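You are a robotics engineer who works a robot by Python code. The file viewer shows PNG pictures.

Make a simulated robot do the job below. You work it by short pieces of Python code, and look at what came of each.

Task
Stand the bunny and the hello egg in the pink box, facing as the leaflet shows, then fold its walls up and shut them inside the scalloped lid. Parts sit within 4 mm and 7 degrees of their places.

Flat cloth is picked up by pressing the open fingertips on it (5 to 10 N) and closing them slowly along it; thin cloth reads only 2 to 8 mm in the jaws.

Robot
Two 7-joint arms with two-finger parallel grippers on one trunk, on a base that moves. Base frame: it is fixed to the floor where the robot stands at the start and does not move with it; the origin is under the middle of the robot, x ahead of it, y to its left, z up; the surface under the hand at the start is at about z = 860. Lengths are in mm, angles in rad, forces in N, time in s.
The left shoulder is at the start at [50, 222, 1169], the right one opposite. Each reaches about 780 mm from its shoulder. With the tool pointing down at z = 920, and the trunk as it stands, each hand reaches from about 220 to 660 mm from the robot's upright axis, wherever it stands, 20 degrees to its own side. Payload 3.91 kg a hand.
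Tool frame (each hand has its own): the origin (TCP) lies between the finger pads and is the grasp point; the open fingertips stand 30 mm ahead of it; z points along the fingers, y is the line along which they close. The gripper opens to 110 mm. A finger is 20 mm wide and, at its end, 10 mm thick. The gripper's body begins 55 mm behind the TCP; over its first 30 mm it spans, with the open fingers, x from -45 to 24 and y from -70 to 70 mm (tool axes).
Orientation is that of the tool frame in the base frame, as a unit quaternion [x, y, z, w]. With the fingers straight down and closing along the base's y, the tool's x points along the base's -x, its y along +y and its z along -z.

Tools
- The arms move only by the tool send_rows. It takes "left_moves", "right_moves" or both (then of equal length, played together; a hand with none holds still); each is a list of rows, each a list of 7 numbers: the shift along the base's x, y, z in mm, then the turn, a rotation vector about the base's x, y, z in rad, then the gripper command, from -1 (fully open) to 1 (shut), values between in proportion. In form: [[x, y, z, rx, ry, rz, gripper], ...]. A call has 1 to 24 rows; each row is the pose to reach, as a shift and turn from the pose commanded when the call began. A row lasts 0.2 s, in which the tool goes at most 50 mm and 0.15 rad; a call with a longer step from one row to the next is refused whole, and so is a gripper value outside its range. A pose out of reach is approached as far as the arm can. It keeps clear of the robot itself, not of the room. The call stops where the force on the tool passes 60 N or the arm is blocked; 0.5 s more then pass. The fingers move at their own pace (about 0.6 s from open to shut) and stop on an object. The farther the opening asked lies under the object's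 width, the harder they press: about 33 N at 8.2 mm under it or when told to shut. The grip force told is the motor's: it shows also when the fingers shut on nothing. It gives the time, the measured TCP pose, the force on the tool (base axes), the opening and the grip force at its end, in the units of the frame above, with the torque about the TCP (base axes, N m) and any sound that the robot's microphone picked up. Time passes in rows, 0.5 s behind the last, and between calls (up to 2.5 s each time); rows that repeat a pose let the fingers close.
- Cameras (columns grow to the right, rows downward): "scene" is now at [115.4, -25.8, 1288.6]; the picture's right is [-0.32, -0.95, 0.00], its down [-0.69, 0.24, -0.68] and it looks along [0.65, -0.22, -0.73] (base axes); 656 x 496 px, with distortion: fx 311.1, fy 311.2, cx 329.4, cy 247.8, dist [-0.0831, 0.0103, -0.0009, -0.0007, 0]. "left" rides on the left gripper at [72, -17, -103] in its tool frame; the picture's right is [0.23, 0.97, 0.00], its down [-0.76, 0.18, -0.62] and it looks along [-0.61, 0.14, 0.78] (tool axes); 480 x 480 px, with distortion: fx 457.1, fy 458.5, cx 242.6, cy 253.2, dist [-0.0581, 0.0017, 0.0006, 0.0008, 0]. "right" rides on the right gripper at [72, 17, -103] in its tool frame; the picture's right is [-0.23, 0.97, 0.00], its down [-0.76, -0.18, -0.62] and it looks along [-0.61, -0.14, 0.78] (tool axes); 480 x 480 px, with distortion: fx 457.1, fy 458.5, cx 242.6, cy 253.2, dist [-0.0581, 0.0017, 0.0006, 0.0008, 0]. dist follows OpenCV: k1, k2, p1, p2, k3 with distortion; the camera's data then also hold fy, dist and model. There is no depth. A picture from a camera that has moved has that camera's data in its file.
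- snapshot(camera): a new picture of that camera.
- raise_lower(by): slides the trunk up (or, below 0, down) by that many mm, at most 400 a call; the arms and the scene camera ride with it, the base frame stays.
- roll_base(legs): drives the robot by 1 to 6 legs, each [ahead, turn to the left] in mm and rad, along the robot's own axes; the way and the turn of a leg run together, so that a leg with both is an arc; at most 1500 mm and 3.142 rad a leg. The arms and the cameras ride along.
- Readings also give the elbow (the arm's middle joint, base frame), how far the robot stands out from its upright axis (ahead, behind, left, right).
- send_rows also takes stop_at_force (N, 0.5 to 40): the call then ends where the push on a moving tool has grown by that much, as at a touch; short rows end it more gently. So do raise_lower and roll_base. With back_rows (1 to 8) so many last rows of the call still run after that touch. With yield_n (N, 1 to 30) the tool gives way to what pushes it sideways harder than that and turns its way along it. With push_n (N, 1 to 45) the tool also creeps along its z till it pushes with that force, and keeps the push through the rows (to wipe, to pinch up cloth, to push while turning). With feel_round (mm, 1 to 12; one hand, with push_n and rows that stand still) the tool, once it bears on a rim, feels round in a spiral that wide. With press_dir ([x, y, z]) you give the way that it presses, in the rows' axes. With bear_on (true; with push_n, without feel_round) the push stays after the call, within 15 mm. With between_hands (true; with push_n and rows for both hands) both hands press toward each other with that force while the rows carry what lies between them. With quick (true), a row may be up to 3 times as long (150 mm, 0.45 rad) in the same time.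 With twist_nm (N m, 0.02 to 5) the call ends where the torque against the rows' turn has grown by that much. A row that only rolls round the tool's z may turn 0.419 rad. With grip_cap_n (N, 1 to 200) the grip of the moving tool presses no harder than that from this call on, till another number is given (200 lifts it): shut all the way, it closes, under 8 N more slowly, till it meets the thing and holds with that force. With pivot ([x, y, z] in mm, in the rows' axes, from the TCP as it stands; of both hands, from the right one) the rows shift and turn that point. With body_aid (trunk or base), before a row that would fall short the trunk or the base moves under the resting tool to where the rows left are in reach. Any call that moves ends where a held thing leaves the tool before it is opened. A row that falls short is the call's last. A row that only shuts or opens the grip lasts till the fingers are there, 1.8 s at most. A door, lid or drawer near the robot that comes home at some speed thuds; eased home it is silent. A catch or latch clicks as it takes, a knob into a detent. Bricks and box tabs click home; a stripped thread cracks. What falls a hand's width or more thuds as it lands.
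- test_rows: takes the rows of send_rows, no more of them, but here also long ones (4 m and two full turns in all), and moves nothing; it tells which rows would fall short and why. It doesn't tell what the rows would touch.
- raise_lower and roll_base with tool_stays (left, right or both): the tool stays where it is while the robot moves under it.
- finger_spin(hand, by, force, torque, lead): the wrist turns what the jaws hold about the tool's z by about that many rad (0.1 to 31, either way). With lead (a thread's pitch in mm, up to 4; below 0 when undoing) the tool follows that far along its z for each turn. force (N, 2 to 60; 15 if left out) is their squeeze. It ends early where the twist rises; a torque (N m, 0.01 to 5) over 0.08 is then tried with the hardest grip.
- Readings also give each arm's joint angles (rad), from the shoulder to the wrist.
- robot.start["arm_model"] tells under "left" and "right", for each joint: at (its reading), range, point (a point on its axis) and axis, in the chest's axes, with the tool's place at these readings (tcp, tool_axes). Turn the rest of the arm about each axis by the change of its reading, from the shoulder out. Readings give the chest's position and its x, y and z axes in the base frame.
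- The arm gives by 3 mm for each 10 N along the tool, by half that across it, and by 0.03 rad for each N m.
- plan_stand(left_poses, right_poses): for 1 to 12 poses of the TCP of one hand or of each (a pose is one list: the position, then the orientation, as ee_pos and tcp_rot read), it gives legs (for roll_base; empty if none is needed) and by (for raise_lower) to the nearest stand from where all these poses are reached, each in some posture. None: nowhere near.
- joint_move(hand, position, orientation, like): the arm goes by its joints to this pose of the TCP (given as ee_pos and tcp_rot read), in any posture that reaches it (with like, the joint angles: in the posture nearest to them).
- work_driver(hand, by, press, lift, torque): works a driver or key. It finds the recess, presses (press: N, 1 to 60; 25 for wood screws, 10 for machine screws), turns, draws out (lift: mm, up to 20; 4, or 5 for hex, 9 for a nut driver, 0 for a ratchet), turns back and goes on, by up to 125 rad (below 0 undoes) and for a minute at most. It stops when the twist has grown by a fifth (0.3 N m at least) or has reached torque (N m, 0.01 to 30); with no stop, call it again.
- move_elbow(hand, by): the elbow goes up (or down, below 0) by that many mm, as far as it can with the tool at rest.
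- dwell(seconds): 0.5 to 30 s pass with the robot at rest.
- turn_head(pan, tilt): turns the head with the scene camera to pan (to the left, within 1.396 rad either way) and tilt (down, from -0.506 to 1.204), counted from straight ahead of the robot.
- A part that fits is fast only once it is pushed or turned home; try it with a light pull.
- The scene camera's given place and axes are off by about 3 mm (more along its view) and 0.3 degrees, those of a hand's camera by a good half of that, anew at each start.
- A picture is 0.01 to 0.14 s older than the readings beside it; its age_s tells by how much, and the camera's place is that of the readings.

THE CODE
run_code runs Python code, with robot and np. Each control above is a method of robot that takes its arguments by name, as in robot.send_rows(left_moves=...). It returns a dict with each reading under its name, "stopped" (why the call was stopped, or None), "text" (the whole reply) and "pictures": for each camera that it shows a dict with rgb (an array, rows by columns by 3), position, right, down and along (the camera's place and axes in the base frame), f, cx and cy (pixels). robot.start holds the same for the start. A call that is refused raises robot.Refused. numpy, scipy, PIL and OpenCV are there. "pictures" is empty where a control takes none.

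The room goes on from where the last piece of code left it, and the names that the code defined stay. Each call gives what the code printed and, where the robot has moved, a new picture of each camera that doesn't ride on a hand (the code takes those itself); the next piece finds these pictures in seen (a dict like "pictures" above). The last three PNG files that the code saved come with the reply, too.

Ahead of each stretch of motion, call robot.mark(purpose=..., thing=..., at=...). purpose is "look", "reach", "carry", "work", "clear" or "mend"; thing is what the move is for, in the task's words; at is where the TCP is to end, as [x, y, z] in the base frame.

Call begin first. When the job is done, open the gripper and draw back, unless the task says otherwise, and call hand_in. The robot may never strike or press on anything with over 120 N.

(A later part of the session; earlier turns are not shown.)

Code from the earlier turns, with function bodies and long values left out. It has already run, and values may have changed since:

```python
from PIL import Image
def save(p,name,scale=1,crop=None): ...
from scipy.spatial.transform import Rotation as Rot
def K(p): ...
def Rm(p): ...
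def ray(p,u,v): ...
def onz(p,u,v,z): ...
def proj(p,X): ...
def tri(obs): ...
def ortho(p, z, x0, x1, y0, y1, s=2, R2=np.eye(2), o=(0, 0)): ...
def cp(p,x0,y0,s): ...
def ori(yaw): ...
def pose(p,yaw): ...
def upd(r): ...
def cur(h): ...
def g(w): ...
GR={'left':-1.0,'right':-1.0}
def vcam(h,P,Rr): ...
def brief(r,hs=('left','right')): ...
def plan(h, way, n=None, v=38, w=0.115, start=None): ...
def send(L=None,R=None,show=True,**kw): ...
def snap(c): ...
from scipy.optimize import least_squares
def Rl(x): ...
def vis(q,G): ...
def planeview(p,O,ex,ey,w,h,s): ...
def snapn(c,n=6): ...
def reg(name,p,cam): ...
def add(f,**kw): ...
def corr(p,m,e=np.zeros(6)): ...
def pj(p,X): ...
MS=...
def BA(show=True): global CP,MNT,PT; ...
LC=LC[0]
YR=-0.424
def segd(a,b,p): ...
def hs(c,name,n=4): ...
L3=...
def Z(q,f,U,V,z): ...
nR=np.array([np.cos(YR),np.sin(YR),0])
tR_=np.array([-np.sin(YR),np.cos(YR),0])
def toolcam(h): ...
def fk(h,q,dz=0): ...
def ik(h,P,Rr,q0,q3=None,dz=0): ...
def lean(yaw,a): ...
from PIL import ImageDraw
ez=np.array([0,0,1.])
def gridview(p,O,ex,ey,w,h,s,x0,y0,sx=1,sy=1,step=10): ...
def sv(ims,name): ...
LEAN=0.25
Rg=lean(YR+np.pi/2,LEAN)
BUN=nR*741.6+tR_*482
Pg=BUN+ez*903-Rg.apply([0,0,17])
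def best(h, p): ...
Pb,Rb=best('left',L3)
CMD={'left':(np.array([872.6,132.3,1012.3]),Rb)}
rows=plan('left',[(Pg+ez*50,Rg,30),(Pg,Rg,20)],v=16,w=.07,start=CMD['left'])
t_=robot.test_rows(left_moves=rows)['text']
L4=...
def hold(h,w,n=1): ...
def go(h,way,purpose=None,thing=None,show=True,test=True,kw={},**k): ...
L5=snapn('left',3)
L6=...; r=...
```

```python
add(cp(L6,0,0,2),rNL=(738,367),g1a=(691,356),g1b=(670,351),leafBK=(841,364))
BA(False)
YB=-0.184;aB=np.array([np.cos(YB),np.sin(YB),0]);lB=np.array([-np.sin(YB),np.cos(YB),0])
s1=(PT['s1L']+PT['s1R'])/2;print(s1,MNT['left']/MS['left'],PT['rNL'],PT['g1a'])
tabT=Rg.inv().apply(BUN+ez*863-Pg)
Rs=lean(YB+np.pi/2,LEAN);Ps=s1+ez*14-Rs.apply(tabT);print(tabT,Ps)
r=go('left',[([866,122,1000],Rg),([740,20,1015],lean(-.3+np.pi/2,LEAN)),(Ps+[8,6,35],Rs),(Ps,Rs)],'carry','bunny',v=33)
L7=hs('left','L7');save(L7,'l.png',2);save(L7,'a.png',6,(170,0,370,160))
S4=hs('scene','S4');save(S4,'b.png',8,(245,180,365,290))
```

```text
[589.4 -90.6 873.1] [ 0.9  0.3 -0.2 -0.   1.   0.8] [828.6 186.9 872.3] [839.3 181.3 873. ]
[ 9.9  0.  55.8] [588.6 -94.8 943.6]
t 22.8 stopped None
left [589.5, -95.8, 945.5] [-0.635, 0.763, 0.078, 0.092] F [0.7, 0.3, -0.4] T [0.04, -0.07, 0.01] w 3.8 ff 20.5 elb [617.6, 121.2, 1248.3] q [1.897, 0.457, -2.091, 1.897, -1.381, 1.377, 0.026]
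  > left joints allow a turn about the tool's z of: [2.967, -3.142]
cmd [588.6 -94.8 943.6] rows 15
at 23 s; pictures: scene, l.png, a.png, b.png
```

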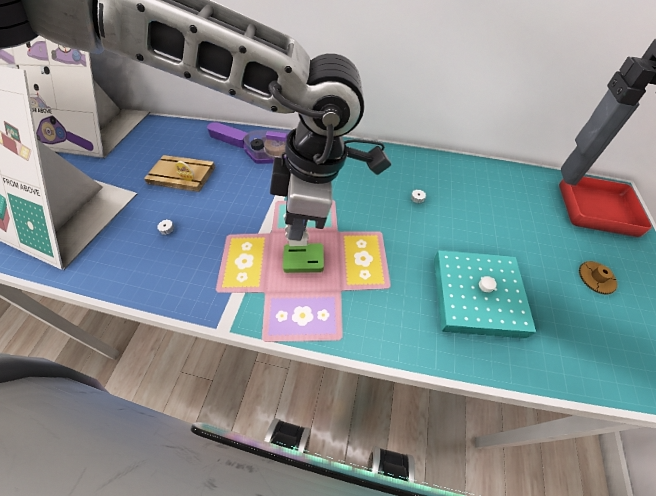

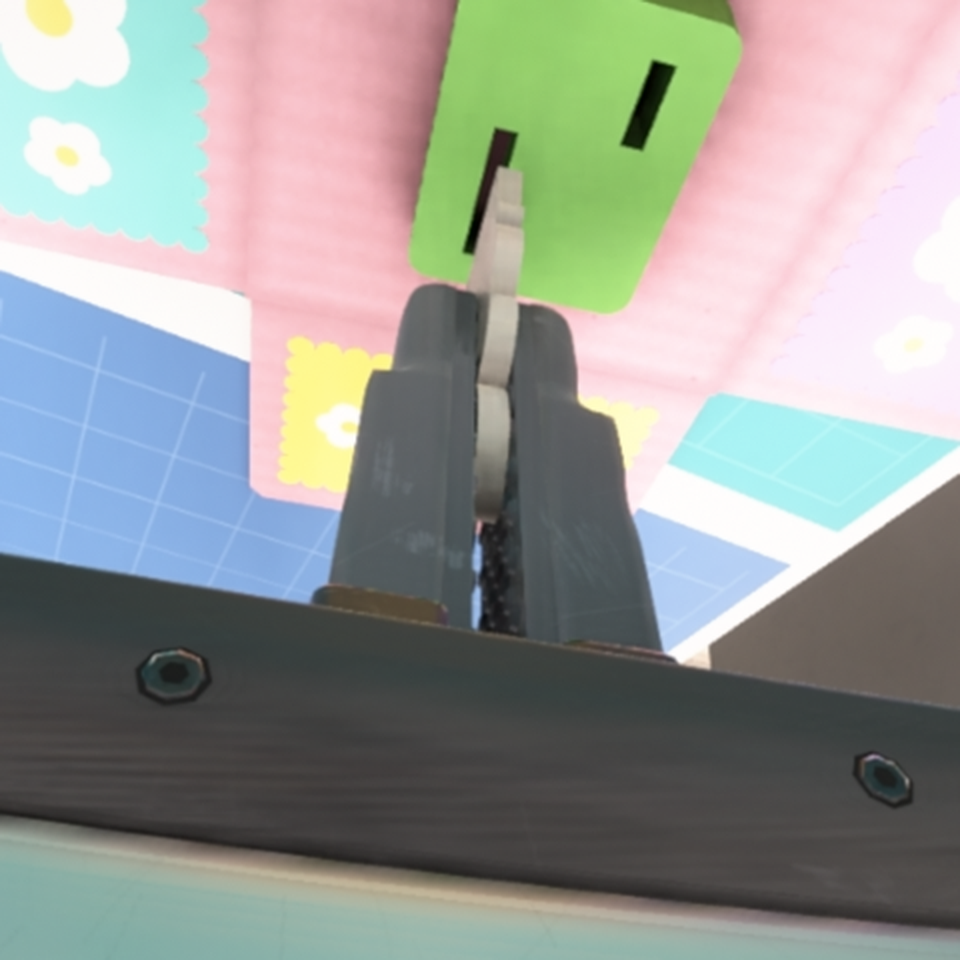

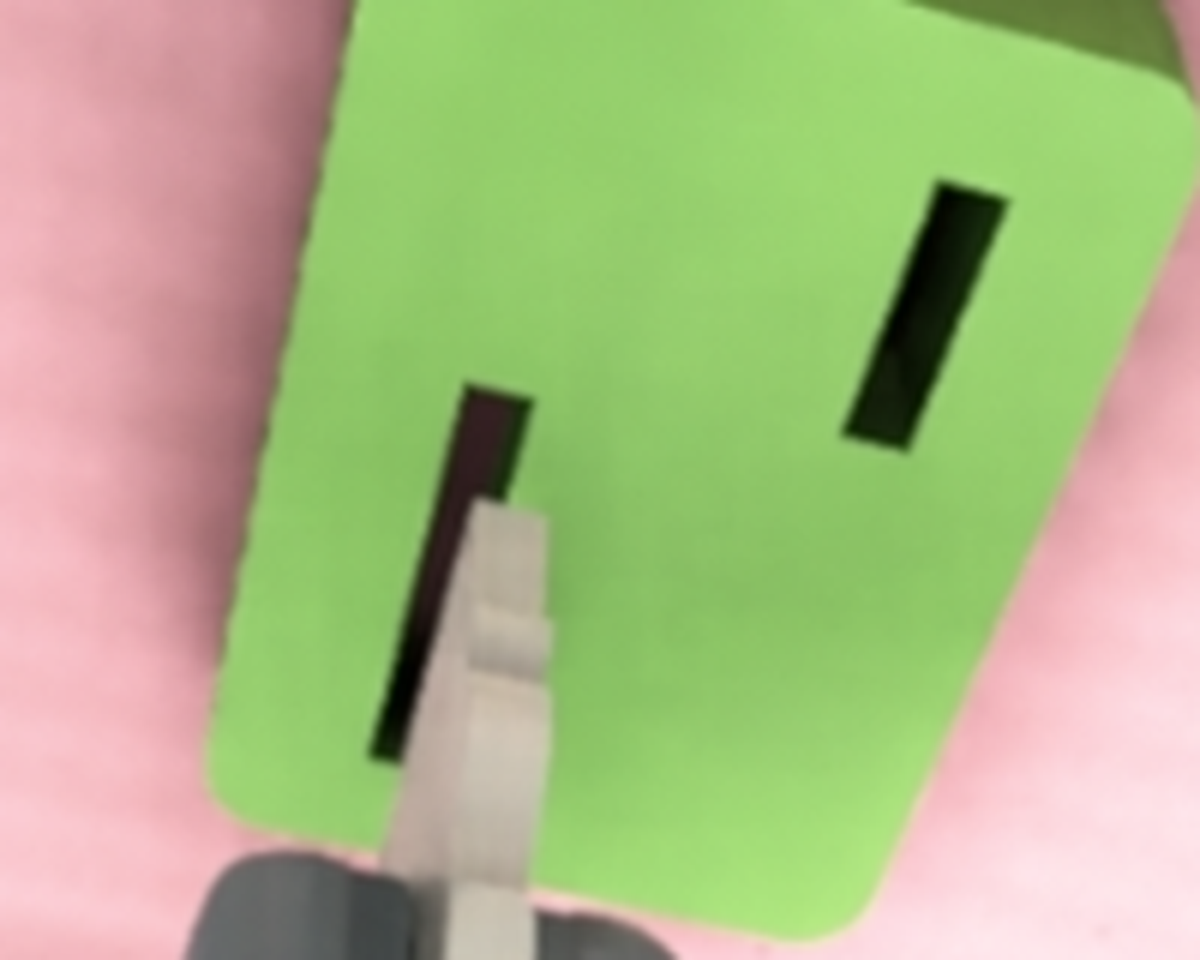

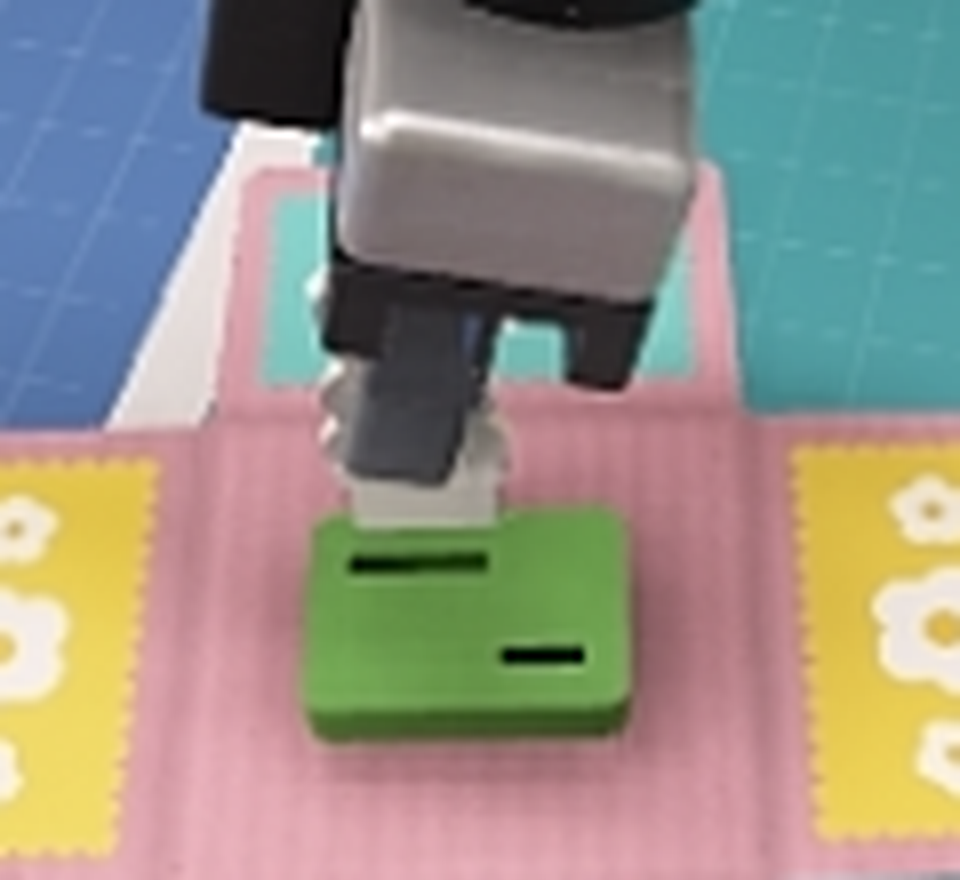

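```python
f7=cp(L7,170,0,6);f4=cp(S4,245,180,8)
add(f7,s1R=(500.5,389.5),s2R=(974,189),s2L=(874,445),s1L=(400,764.5))
add(cp(L7,0,0,2),tL=(67,156),purL=(913,344),cFL=(248,294),cNL=(711,393))
add(f4,s1L=(348,565),s1R=(487,561),s2L=(501,656),s2R=(584,655),yRC=(941,629),yRf=(932,511),yLf=(14,529),yRn=(955,756))
add(cp(S4,0,0,1),purC=(302.1,315.1),w1=(164.4,225),w2=(418.5,194.3))
BA(False)
def bx(X): return np.round([X@aB,X@lB,X[2]],2).tolist()
np.set_printoptions(precision=2)
zt=np.mean([PT[k][2] for k in('s1L','s1R','s2L','s2R')]);print(zt,[PT[k][2] for k in('tL','purL','yRC','cFL','cNL')])
c7=CP['L7'];c4=CP['S4']
for uv in ((465,381),(536,398),(368,757),(937,179),(1012,199),(840,436),(908,453)): print('slot',bx(Z(c7,f7,*uv,zt)))
X,e=tri([(c7,*f7(547,515)[1:]),(c4,*f4(498,524)[1:])]);print('tab corner',bx(X),e)
for z in (X[2]-1,X[2],X[2]+1): print([bx(Z(c7,f7,*uv,z)) for uv in((473,497),(547,515),(382,850))],[bx(Z(c4,f4,*uv,z)) for uv in((354,527),(498,524))])
print([bx(Z(c4,f4,*uv,zt)) for uv in((348,565),(487,561))]);print(best('left',L7)[0],CMD['left'][0],bx(best('left',L7)[0]+Rs.apply(tabT)))
print((best('left',L7)[1]*Rs.inv()).as_rotvec()*1000,(cur('left')[1]*Rs.inv()).as_rotvec()*1000)
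```

```text
872.5924263878557 [np.float64(860.1255301836499), np.float64(860.3586935861078), np.float64(860.2062382871693), np.float64(859.5689334676688), np.float64(860.0414133349806)]
slot [599.09, 4.42, 872.59]
slot [594.66, 4.41, 872.59]
slot [599.07, 32.89, 872.59]
slot [576.1, -14.49, 872.59]
slot [571.59, -14.5, 872.59]
slot [576.08, 2.06, 872.59]
slot [571.7, 2.06, 872.59]
tab corner [594.18, 1.79, 889.19] [array([ 0.2, -0.2]), array([-0., -0.])]
[[598.4, 2.45, 888.19], [594.08, 2.48, 888.19], [598.13, 28.05, 888.19]] [[594.76, 30.17, 888.19], [594.85, 1.78, 888.19]]
[[598.5, 1.85, 889.19], [594.21, 1.88, 889.19], [598.23, 27.26, 889.19]] [[594.02, 30.03, 889.19], [594.11, 1.72, 889.19]]
[[598.6, 1.24, 890.19], [594.35, 1.27, 890.19], [598.34, 26.47, 890.19]] [[593.28, 29.9, 890.19], [593.37, 1.65, 890.19]]
[[596.71, 33.04, 872.59], [597.07, 4.88, 872.59]]
[588.92 -97.22 945.05] [588.59 -94.76 943.59] [596.77, 16.37, 888.58]
[-7.24  3.9   3.59] [-7.65  3.64  1.67]
at 23 s; pictures: none, as the robot has not moved
```

```python
def rel(h,d,rot=(0,0,0),w=None,about=None):
    P,Rr=CMD[h];dR=Rot.from_rotvec(rot);P2=P+np.array(d,float)
    if about is not None: v=Rr.apply(about);P2=P2+v-dR.apply(v)
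    return (P2,dR*Rr,w)
r=go('left',[rel('left',aB*.6+lB*2.8-ez*13.5,(0,0,-.005),about=tabT)],'carry','bunny',n=3)
L8=hs('left','L8');save(L8,'a.png',6,(170,0,370,160))
S5=hs('scene','S5');save(S5,'b.png',14,(270,215,340,280))
```

```text
t 23.9 stopped None
left [588.8, -92.0, 930.8] [-0.633, 0.765, 0.076, 0.094] F [0.1, 0.4, -0.1] T [-0.02, 0.0, -0.03] w 3.8 ff 20.3 elb [620.0, 118.7, 1240.0] q [1.873, 0.459, -2.112, 1.906, -1.422, 1.353, 0.037]
  > left joints allow a turn about the tool's z of: [2.967, -3.142]
cmd [589.67 -92.11 930.09] rows 3
at 24 s; pictures: scene, a.png, b.png
```

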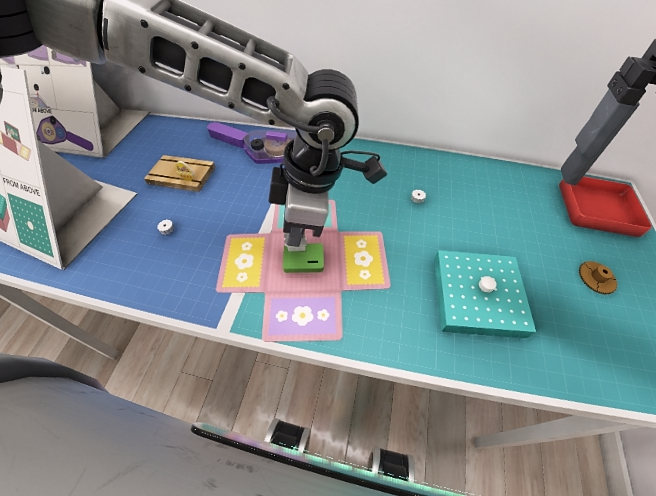

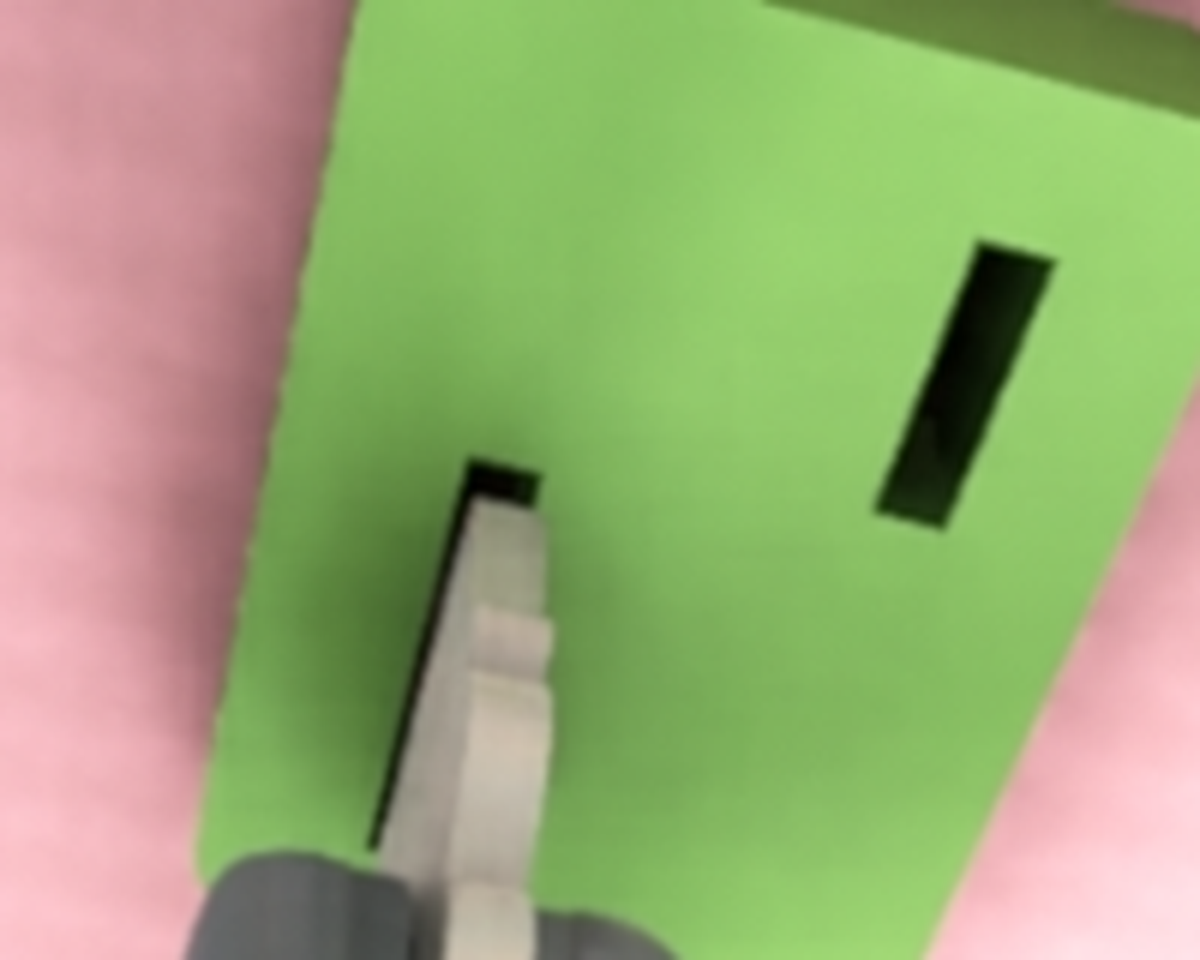

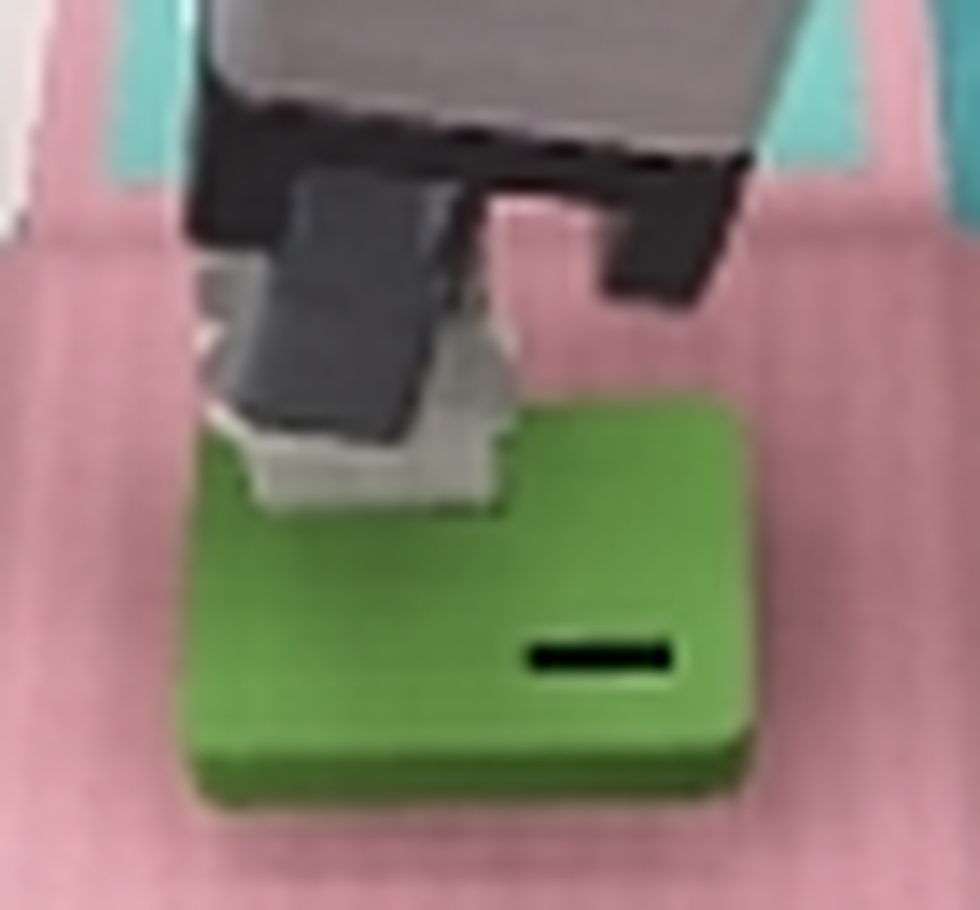

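```python
SL=np.array([Z(c7,f7,*uv,zt) for uv in ((465,381),(536,398),(368,757),(937,179),(1012,199),(840,436),(908,453))])
tabC=[(Z(c7,f7,*uv,X[2])-c7['position'])@Rm(c7) for uv in((473,497),(547,515),(382,850))]
def fitcam(p,Xs,uvs,sp=2.,sr=.002,px=.3):
    m=MNT[p['cam']];E=np.array([sp]*3+[sr]*3);uvs=np.array(uvs)
    s=least_squares(lambda e:np.r_[e,((pj(corr(p,m,e*E),np.array(Xs))-uvs)/px).ravel()],np.zeros(6))
    print('fit',s.x,'max px',abs(s.fun[6:]).max()*px);return corr(p,m,s.x*E)
f8=cp(L8,170,0,6)
c8=fitcam(L8,SL,[f8(*uv)[1:] for uv in ((469,456),(545,473),(366,849),(977,239),(1058,260),(873,512),(946,532))])
print([bx(c8['position']+Rm(c8)@t) for t in tabC])
f5=cp(S5,270,215,14);zz=(c8['position']+Rm(c8)@tabC[0])[2]
print([bx(Z(c4,f5,*uv,zz)) for uv in((256,506),(494,502))],[bx(Z(c4,f5,*uv,zt)) for uv in((527,658),(675,657))])
```

```text
fit [ 0.42  0.05  0.18  0.14  0.21 -0.05] max px 0.28511040791309483
[[598.43, 5.45, 874.93], [594.14, 5.52, 874.9], [598.38, 30.87, 874.95]]
[[594.08, 33.06, 874.93], [594.03, 5.68, 874.93]] [[574.02, 1.72, 872.59], [573.77, -14.98, 872.59]]
at 24 s; pictures: none, as the robot has not moved
```

```python
d=aB*.55-lB*.7
def rows_(h,ds,w=None): return [[*map(float,x),0,0,0,GR[h] if w is None else g(w)] for x in ds]
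rows=rows_('left',[d-ez*.3,d-ez*1.2,d-ez*2.5,d-ez*4,d-ez*6,d-ez*8,d-ez*10,d-ez*12,d-ez*13.5,d-ez*15,d-ez*16.5])
robot.mark(purpose='carry',thing='bunny',at=(CMD['left'][0]+d-ez*14.5).tolist())
r=send(L=rows,stop_at_force=4)
L9=hs('left','L9');save(L9,'a.png',6,(170,0,370,160))
S=snapn('scene',3);save(S,'b.png',14,(270,215,340,280));print(best('left',L8)[0],best('left',L9)[0])
```

```text
t 26.7 stopped stopped in row 11 (left hand): the force on the tool changed by as much as was asked; the commanded pose now lies on the row's line, as far along as the tool got
left [590.6, -93.6, 917.3] [-0.633, 0.764, 0.076, 0.095] F [0.3, 0.2, 0.6] T [0.05, 0.03, 0.01] w 3.8 ff 20.0 elb [619.5, 116.4, 1232.1] q [1.843, 0.449, -2.124, 1.894, -1.449, 1.333, 0.045]
  > left joints allow a turn about the tool's z of: [2.967, -3.142]
  > stopped in row 11 (left hand): the force on the tool changed by as much as was asked; the commanded pose now lies on the row's line, as far along as the tool got
[590.07 -93.96 931.02] [590.9  -94.04 917.33]
at 27 s; pictures: scene, a.png, b.png
```

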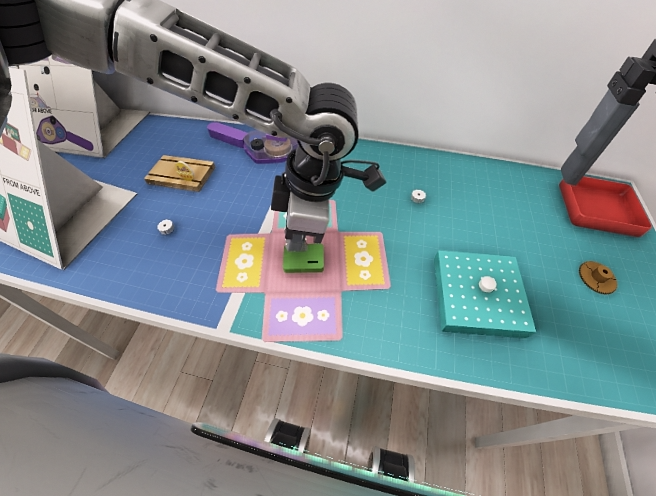

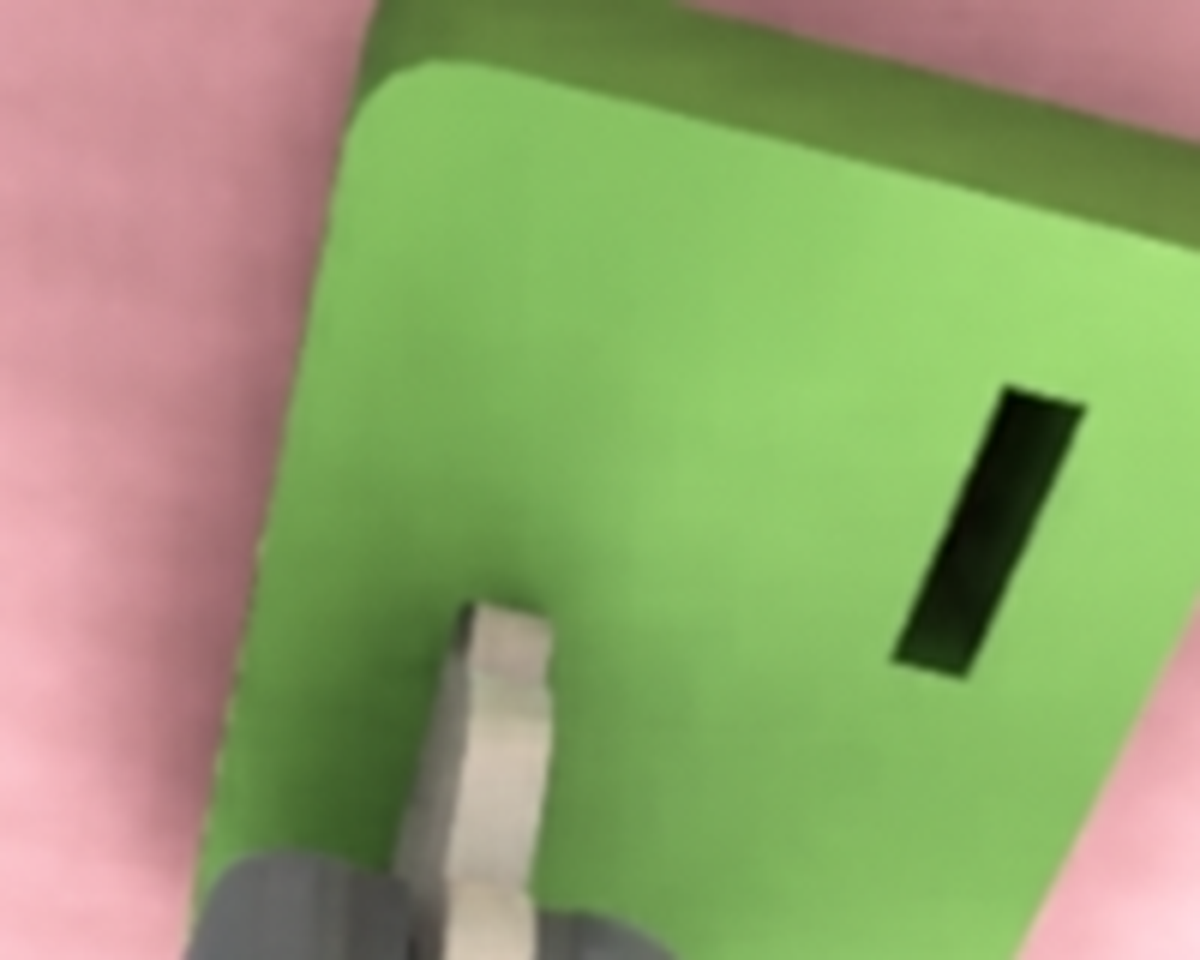

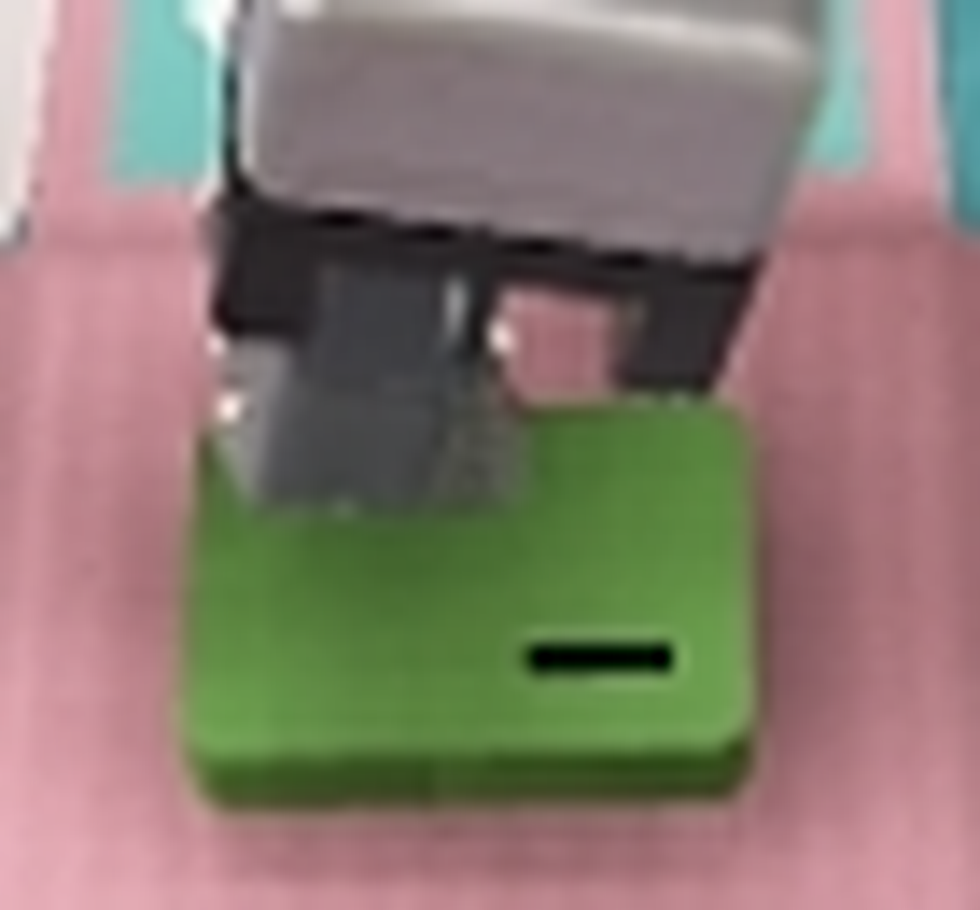

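```python
CMD['left']=(CMD['left'][0]+d-ez*13.9,CMD['left'][1])
LE=0.3
Re=lean(YR+np.pi/2,LE);EGG=nR*693.1+tR_*417.3
Pe=EGG-tR_*1.5+ez*901-Re.apply([0,0,17])
rooms=[]
for q3 in(-2.2,-1.9):
  for dz in(0,40):
    qq,e=ik('left',Pe+ez*dz,Re,np.array(L4['st']['left_joint angles']),q3);p,_=fk('left',qq);rooms.append(segd(p[3],p[5],LC))
print(rooms)
if min(rooms)>65:
    P,Rr=CMD['left']
    robot.mark(purpose='clear',thing='bunny',at=(P+ez*65).tolist())
    send(L=hold('left',22))
    r=go('left',[(P+ez*35,Rr,24),(P+ez*68+[6,5,0],Rr,26),([740,40,1000],Re,32),(Pe+ez*48,Re,30)],'reach','hello egg',v=30)
    L10=hs('left','L10');save(L10,'l.png',2)
    S6=hs('scene','S6');save(S6,'b.png',14,(270,215,340,280))
    p,_=fk('left',r['left_joint angles']);print('room',segd(p[3],p[5],LC))
```

```text
[np.float64(107.4786243615087), np.float64(117.75510627119944), np.float64(100.42154324367733), np.float64(107.10463679180944)]
t 27.2 stopped None
left [590.7, -93.6, 917.3] [-0.633, 0.764, 0.076, 0.095] F [0.7, -0.1, 0.4] T [0.0, 0.03, -0.02] w 21.8 ff 0.1 elb [619.5, 116.4, 1232.1] q [1.843, 0.449, -2.124, 1.894, -1.449, 1.333, 0.045]
  > left joints allow a turn about the tool's z of: [2.967, -3.142]
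t 30.3 stopped None
left [801.5, 90.4, 966.7] [-0.539, 0.829, 0.08, 0.125] F [0.2, -0.7, 0.3] T [0.02, 0.02, 0.0] w 31.0 ff 0.0 elb [598.5, 247.0, 1228.5] q [1.934, 0.902, -2.196, 1.492, -1.573, 1.421, -0.991]
  > left joints allow a turn about the tool's z of: [1.92, -4.014]
cmd [800.72  89.25 965.24] rows 13
room 120.17042734133197
at 30 s; pictures: scene, l.png, b.png
```

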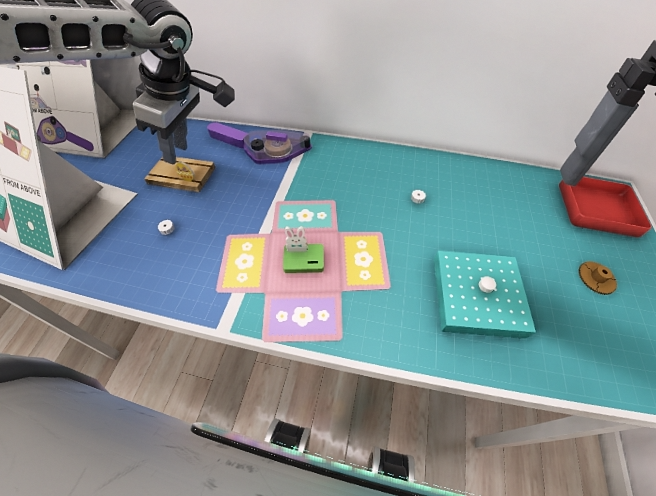

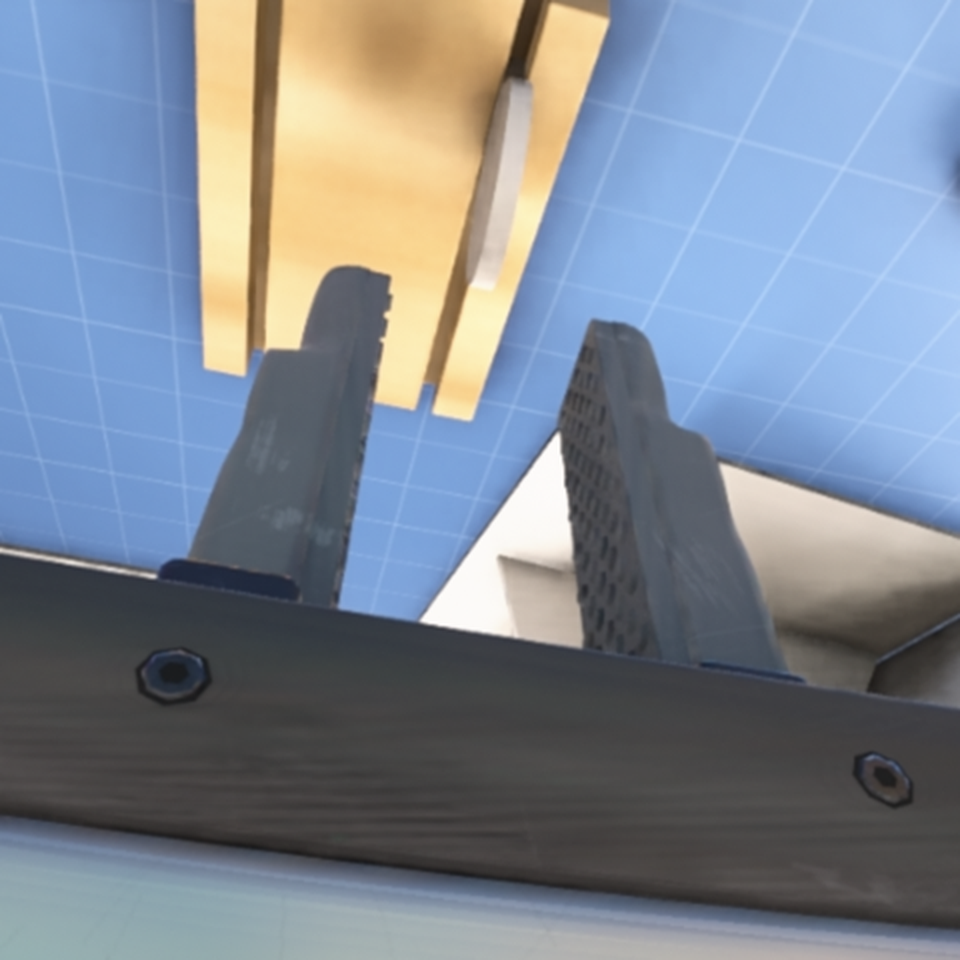

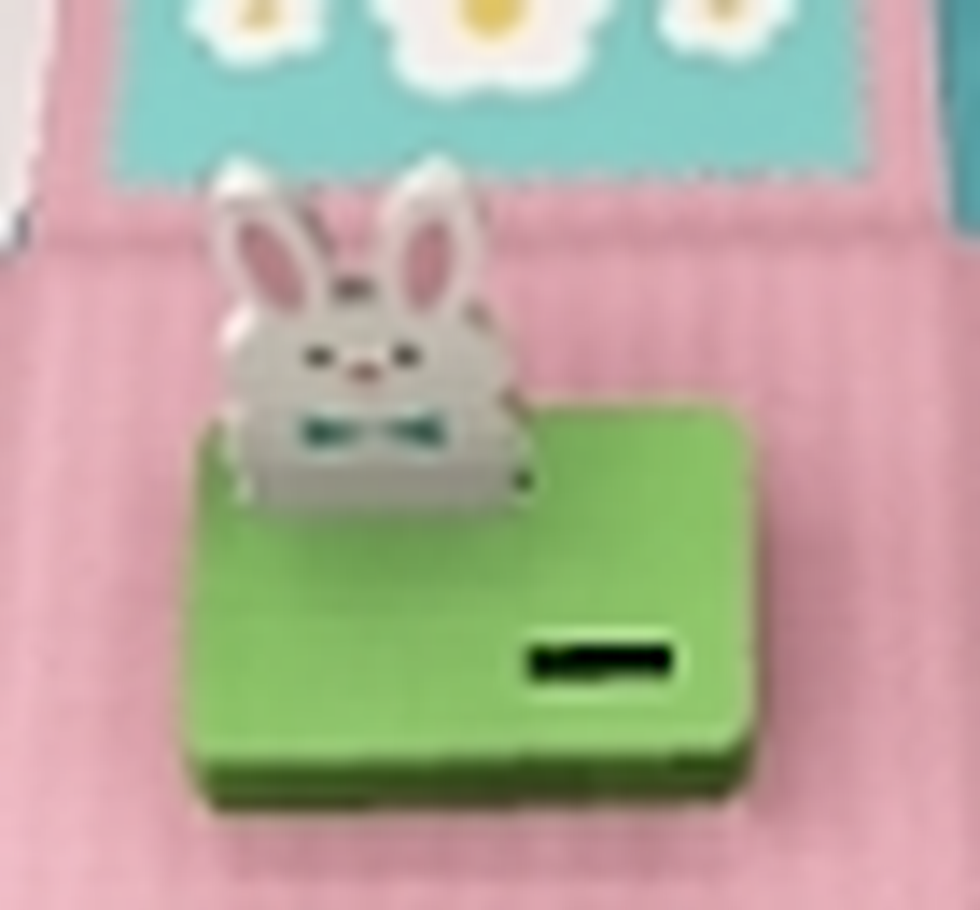

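```python
f10=cp(L10,0,0,2)
add(f10,rNL=(472,422),g1a=(432,414),g1b=(417,410),rFL=(203,368),rNR=(610,18))
BA(False);c10=CP['L10'];zr=PT['rNL'][2]
gn=np.mean([Z(c10,f10,*uv,zr)@nR for uv in((432,414),(417,410),(550,3),(526,0))]);en=Z(c10,f10,482,288,915)@nR
Pb,Rb=best('left',L10);print(gn,en,Pb@nR,CMD['left'][0]@nR,Pb@tR_,CMD['left'][0]@tR_,Pb[2],zr)
dn_=(gn+en)/2-Pb@nR;print(dn_)
if abs(dn_)<3:
    r=go('left',[(Pe+nR*dn_,Re,18)],'reach','hello egg',n=5)
    r=send(L=hold('left',0));L11=hs('left','L11')
    if 0.5<r['left_gripper_width']<8 and np.linalg.norm(r['left_wrist_force'])<9:
        Pb=(best('left',L11)[0]+cur('left')[0])/2
        tabE=Re.inv().apply(EGG+ez*862.5-Pb);tabE[1]=0
        s2=SL[3:].mean(0);Rs=lean(YB+np.pi/2-.004,LE);Ps=s2+ez*9-Rs.apply(tabE)+lB*1.5+aB*.5;print(tabE,Ps)
        P=CMD['left'][0]
        r=go('left',[(P+ez*16,Re)],'carry','hello egg',n=2,show=False)
        r=go('left',[(P+ez*50+[-8,-8,0],Re),([680,-60,1010],lean(-.28+np.pi/2,LE)),(Ps+ez*60-lB*8,Rs),(Ps+ez*25,Rs),(Ps,Rs)],'carry','hello egg',v=31)
        L12=hs('left','L12');save(L12,'l.png',2);save(L12,'a.png',6,(170,0,370,160))
        S7=hs('scene','S7');save(S7,'b.png',8,(245,180,365,290))
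```

```text
692.3940742911822 692.4412649773624 693.3223528161789 693.0999999999999 409.09783663874464 410.77615648675715 965.718320529465 872.6911737458465
-0.9046831819066483
t 31.6 stopped None
left [799.3, 90.2, 918.9] [-0.538, 0.83, 0.081, 0.124] F [0.5, 0.0, 0.3] T [0.04, 0.0, 0.0] w 18.6 ff 0.1 elb [605.0, 245.4, 1205.0] q [1.808, 0.897, -2.168, 1.471, -1.634, 1.346, -0.962]
  > left joints allow a turn about the tool's z of: [1.92, -3.84]
cmd [799.9   89.63 917.24] rows 5
t 32.7 stopped None
left [799.3, 90.0, 918.9] [-0.538, 0.83, 0.08, 0.125] F [1.7, -0.6, -0.4] T [-0.04, -0.1, -0.01] w 3.3 ff 33.2 elb [604.2, 246.5, 1204.6] q [1.808, 0.899, -2.168, 1.473, -1.635, 1.344, -0.96]
  > left joints allow a turn about the tool's z of: [1.92, -3.84]
[10.04  0.   55.53] [ 562.53 -116.43  937.61]
t 36.9 stopped None
left [560.2, -115.7, 939.7] [-0.631, 0.762, 0.094, 0.113] F [-0.1, 0.0, 1.0] T [0.01, 0.02, -0.02] w 3.4 ff 20.3 elb [616.9, 86.4, 1231.3] q [1.829, 0.356, -2.023, 1.883, -1.396, 1.452, 0.133]
  > left joints allow a turn about the tool's z of: [3.142, -3.142]
cmd [ 562.53 -116.43  937.61] rows 15
at 37 s; pictures: scene, l.png, a.png, b.png
```

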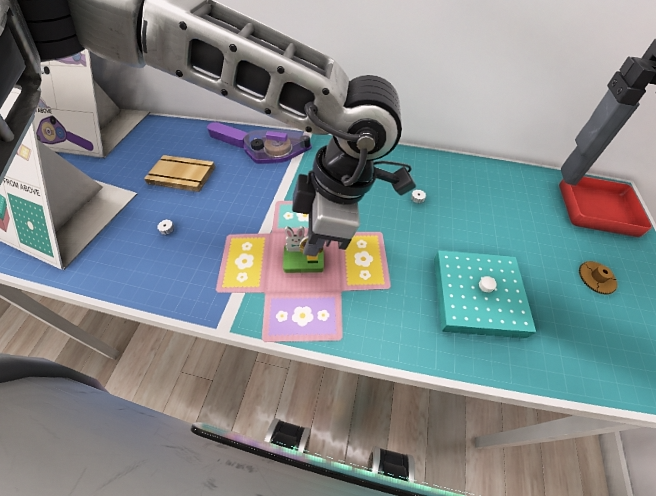

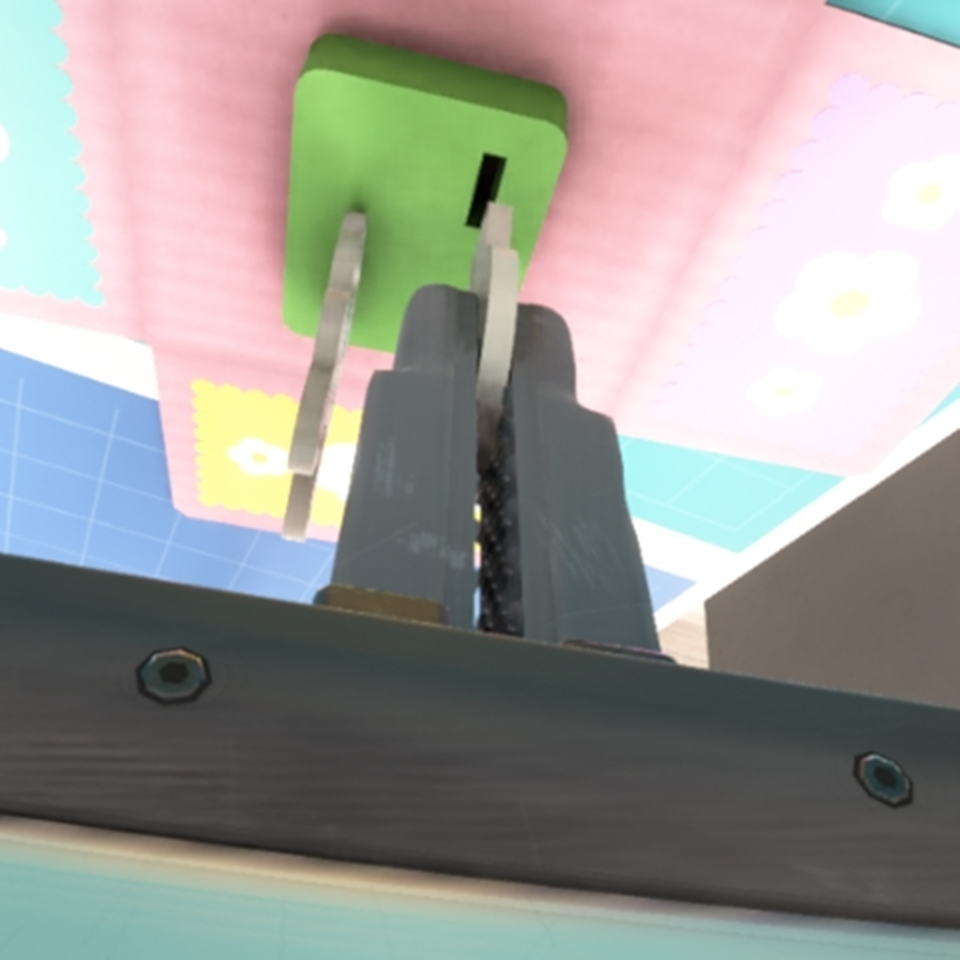

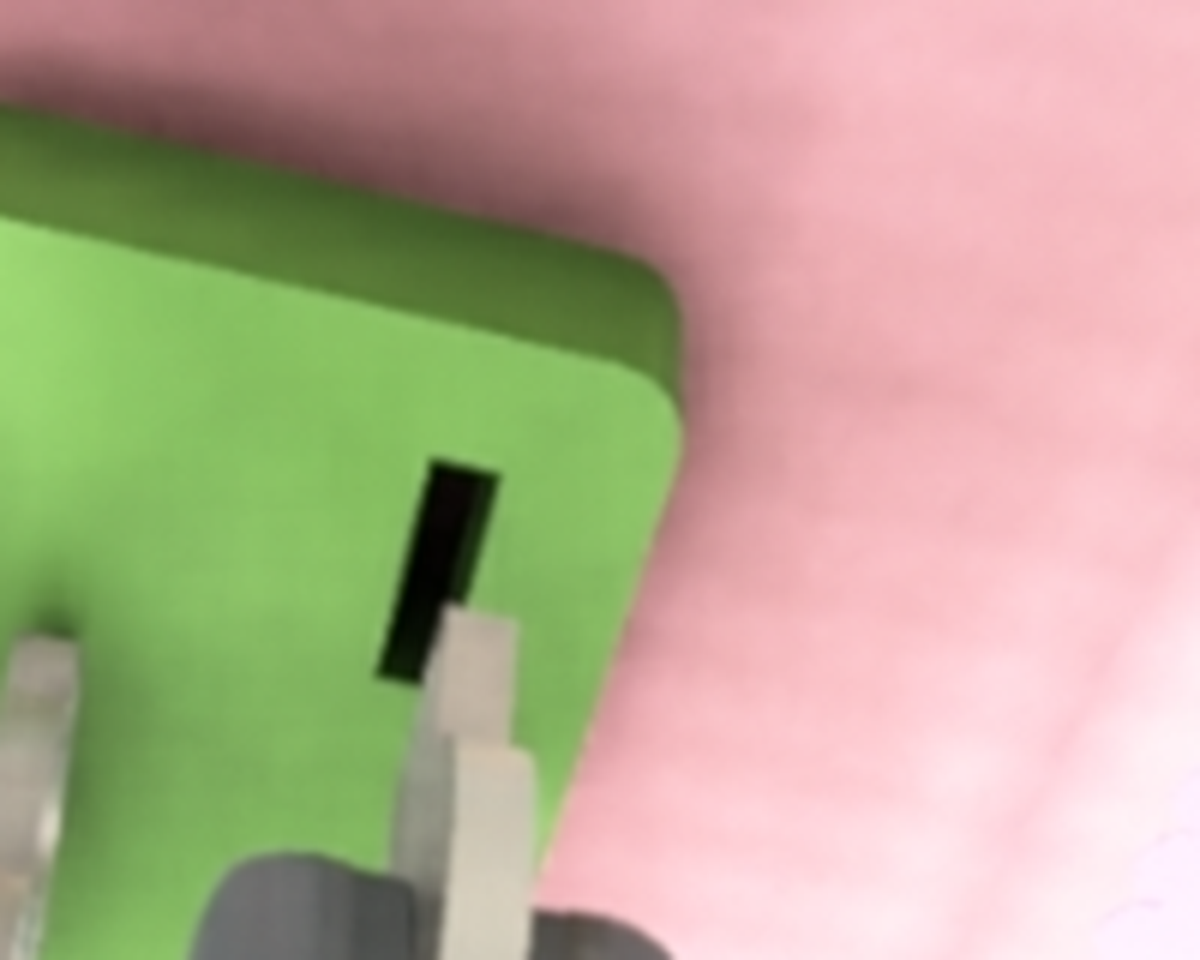

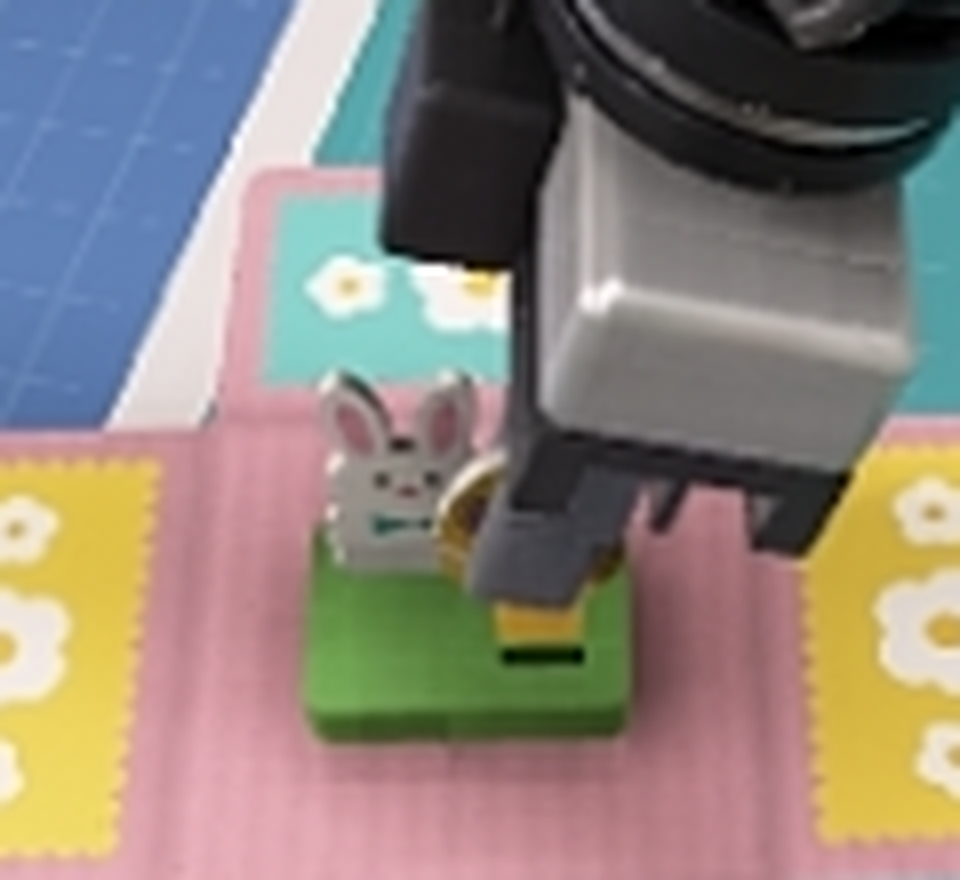

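```python
f12=cp(L12,170,0,6);f7s=cp(S7,245,180,8)
add(f12,s2R=(466,466),s2L=(408,683))
add(cp(L12,0,0,2),purC=(849,303),purR=(930,194),purL=(785,391),yLf=(260,458),cFL=(152,346),cNR=(826,4))
add(f7s,s2L=(501,656),s2R=(584,655),yRC=(941,630),yRf=(932,512),yLf=(14,529),yRn=(955,756),tL=(347,286))
BA(False);c12=CP['L12'];c7s=CP['S7']
zt=np.mean([PT[k][2] for k in('s1L','s1R','s2L','s2R')]);print(zt)
SL2=np.array([Z(c12,f12,*uv,zt) for uv in((431,458),(502,474),(375,676))]);print([bx(x) for x in SL2])
print([bx(Z(c7s,f7s,*uv,zt)) for uv in((501,656),(584,655))])
X,e=tri([(c12,*f12(518,621)[1:]),(c7s,*f7s(581,641)[1:])]);print('tab corner',bx(X),e)
for z in (X[2]-1,X[2],X[2]+1): print([bx(Z(c12,f12,*uv,z)) for uv in((445,603),(518,621),(422,675))],[bx(Z(c7s,f7s,*uv,z)) for uv in((498,642),(581,641))])
print((best('left',L12)[1]*Rs.inv()).as_rotvec()*1000,best('left',L12)[0])
```

```text
872.7626173062123
[[576.03, -14.48, 872.76], [571.7, -14.5, 872.76], [576.14, 1.9, 872.76]]
[[573.87, 1.78, 872.76], [573.75, -14.59, 872.76]]
tab corner [569.58, -13.92, 884.76] [array([ 1.2, -1.1]), array([-0.2, -0.3])]
[[574.1, -12.76, 883.76], [569.75, -12.64, 883.76], [574.32, -7.47, 883.76]] [[569.88, 1.73, 883.76], [569.76, -14.27, 883.76]]
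[[574.2, -13.49, 884.76], [569.88, -13.38, 884.76], [574.42, -8.24, 884.76]] [[569.22, 1.66, 884.76], [569.09, -14.29, 884.76]]
[[574.3, -14.22, 885.76], [570.01, -14.11, 885.76], [574.52, -9.02, 885.76]] [[568.55, 1.6, 885.76], [568.43, -14.32, 885.76]]
[-6.21  2.56 -1.28] [ 560.68 -116.5   939.17]
at 37 s; pictures: none, as the robot has not moved
```

```python
tabC=[(Z(c12,f12,*uv,885.1)-c12['position'])@Rm(c12) for uv in((445,603),(518,621),(422,675))]
r=go('left',[rel('left',aB*2.0-lB*.6-ez*9.5)],'carry','hello egg',n=3)
L13=hs('left','L13');save(L13,'a.png',8,(200,50,320,160))
S8=hs('scene','S8');save(S8,'b.png',14,(270,215,340,280))
```

```text
t 37.9 stopped None
left [563.4, -117.7, 929.3] [-0.63, 0.763, 0.093, 0.113] F [-0.4, 0.4, 0.3] T [0.01, 0.02, -0.01] w 3.4 ff 20.3 elb [619.8, 83.8, 1227.6] q [1.808, 0.347, -2.033, 1.862, -1.414, 1.44, 0.124]
  > left joints allow a turn about the tool's z of: [3.142, -3.142]
cmd [ 564.39 -117.38  928.11] rows 3
at 38 s; pictures: scene, a.png, b.png
```

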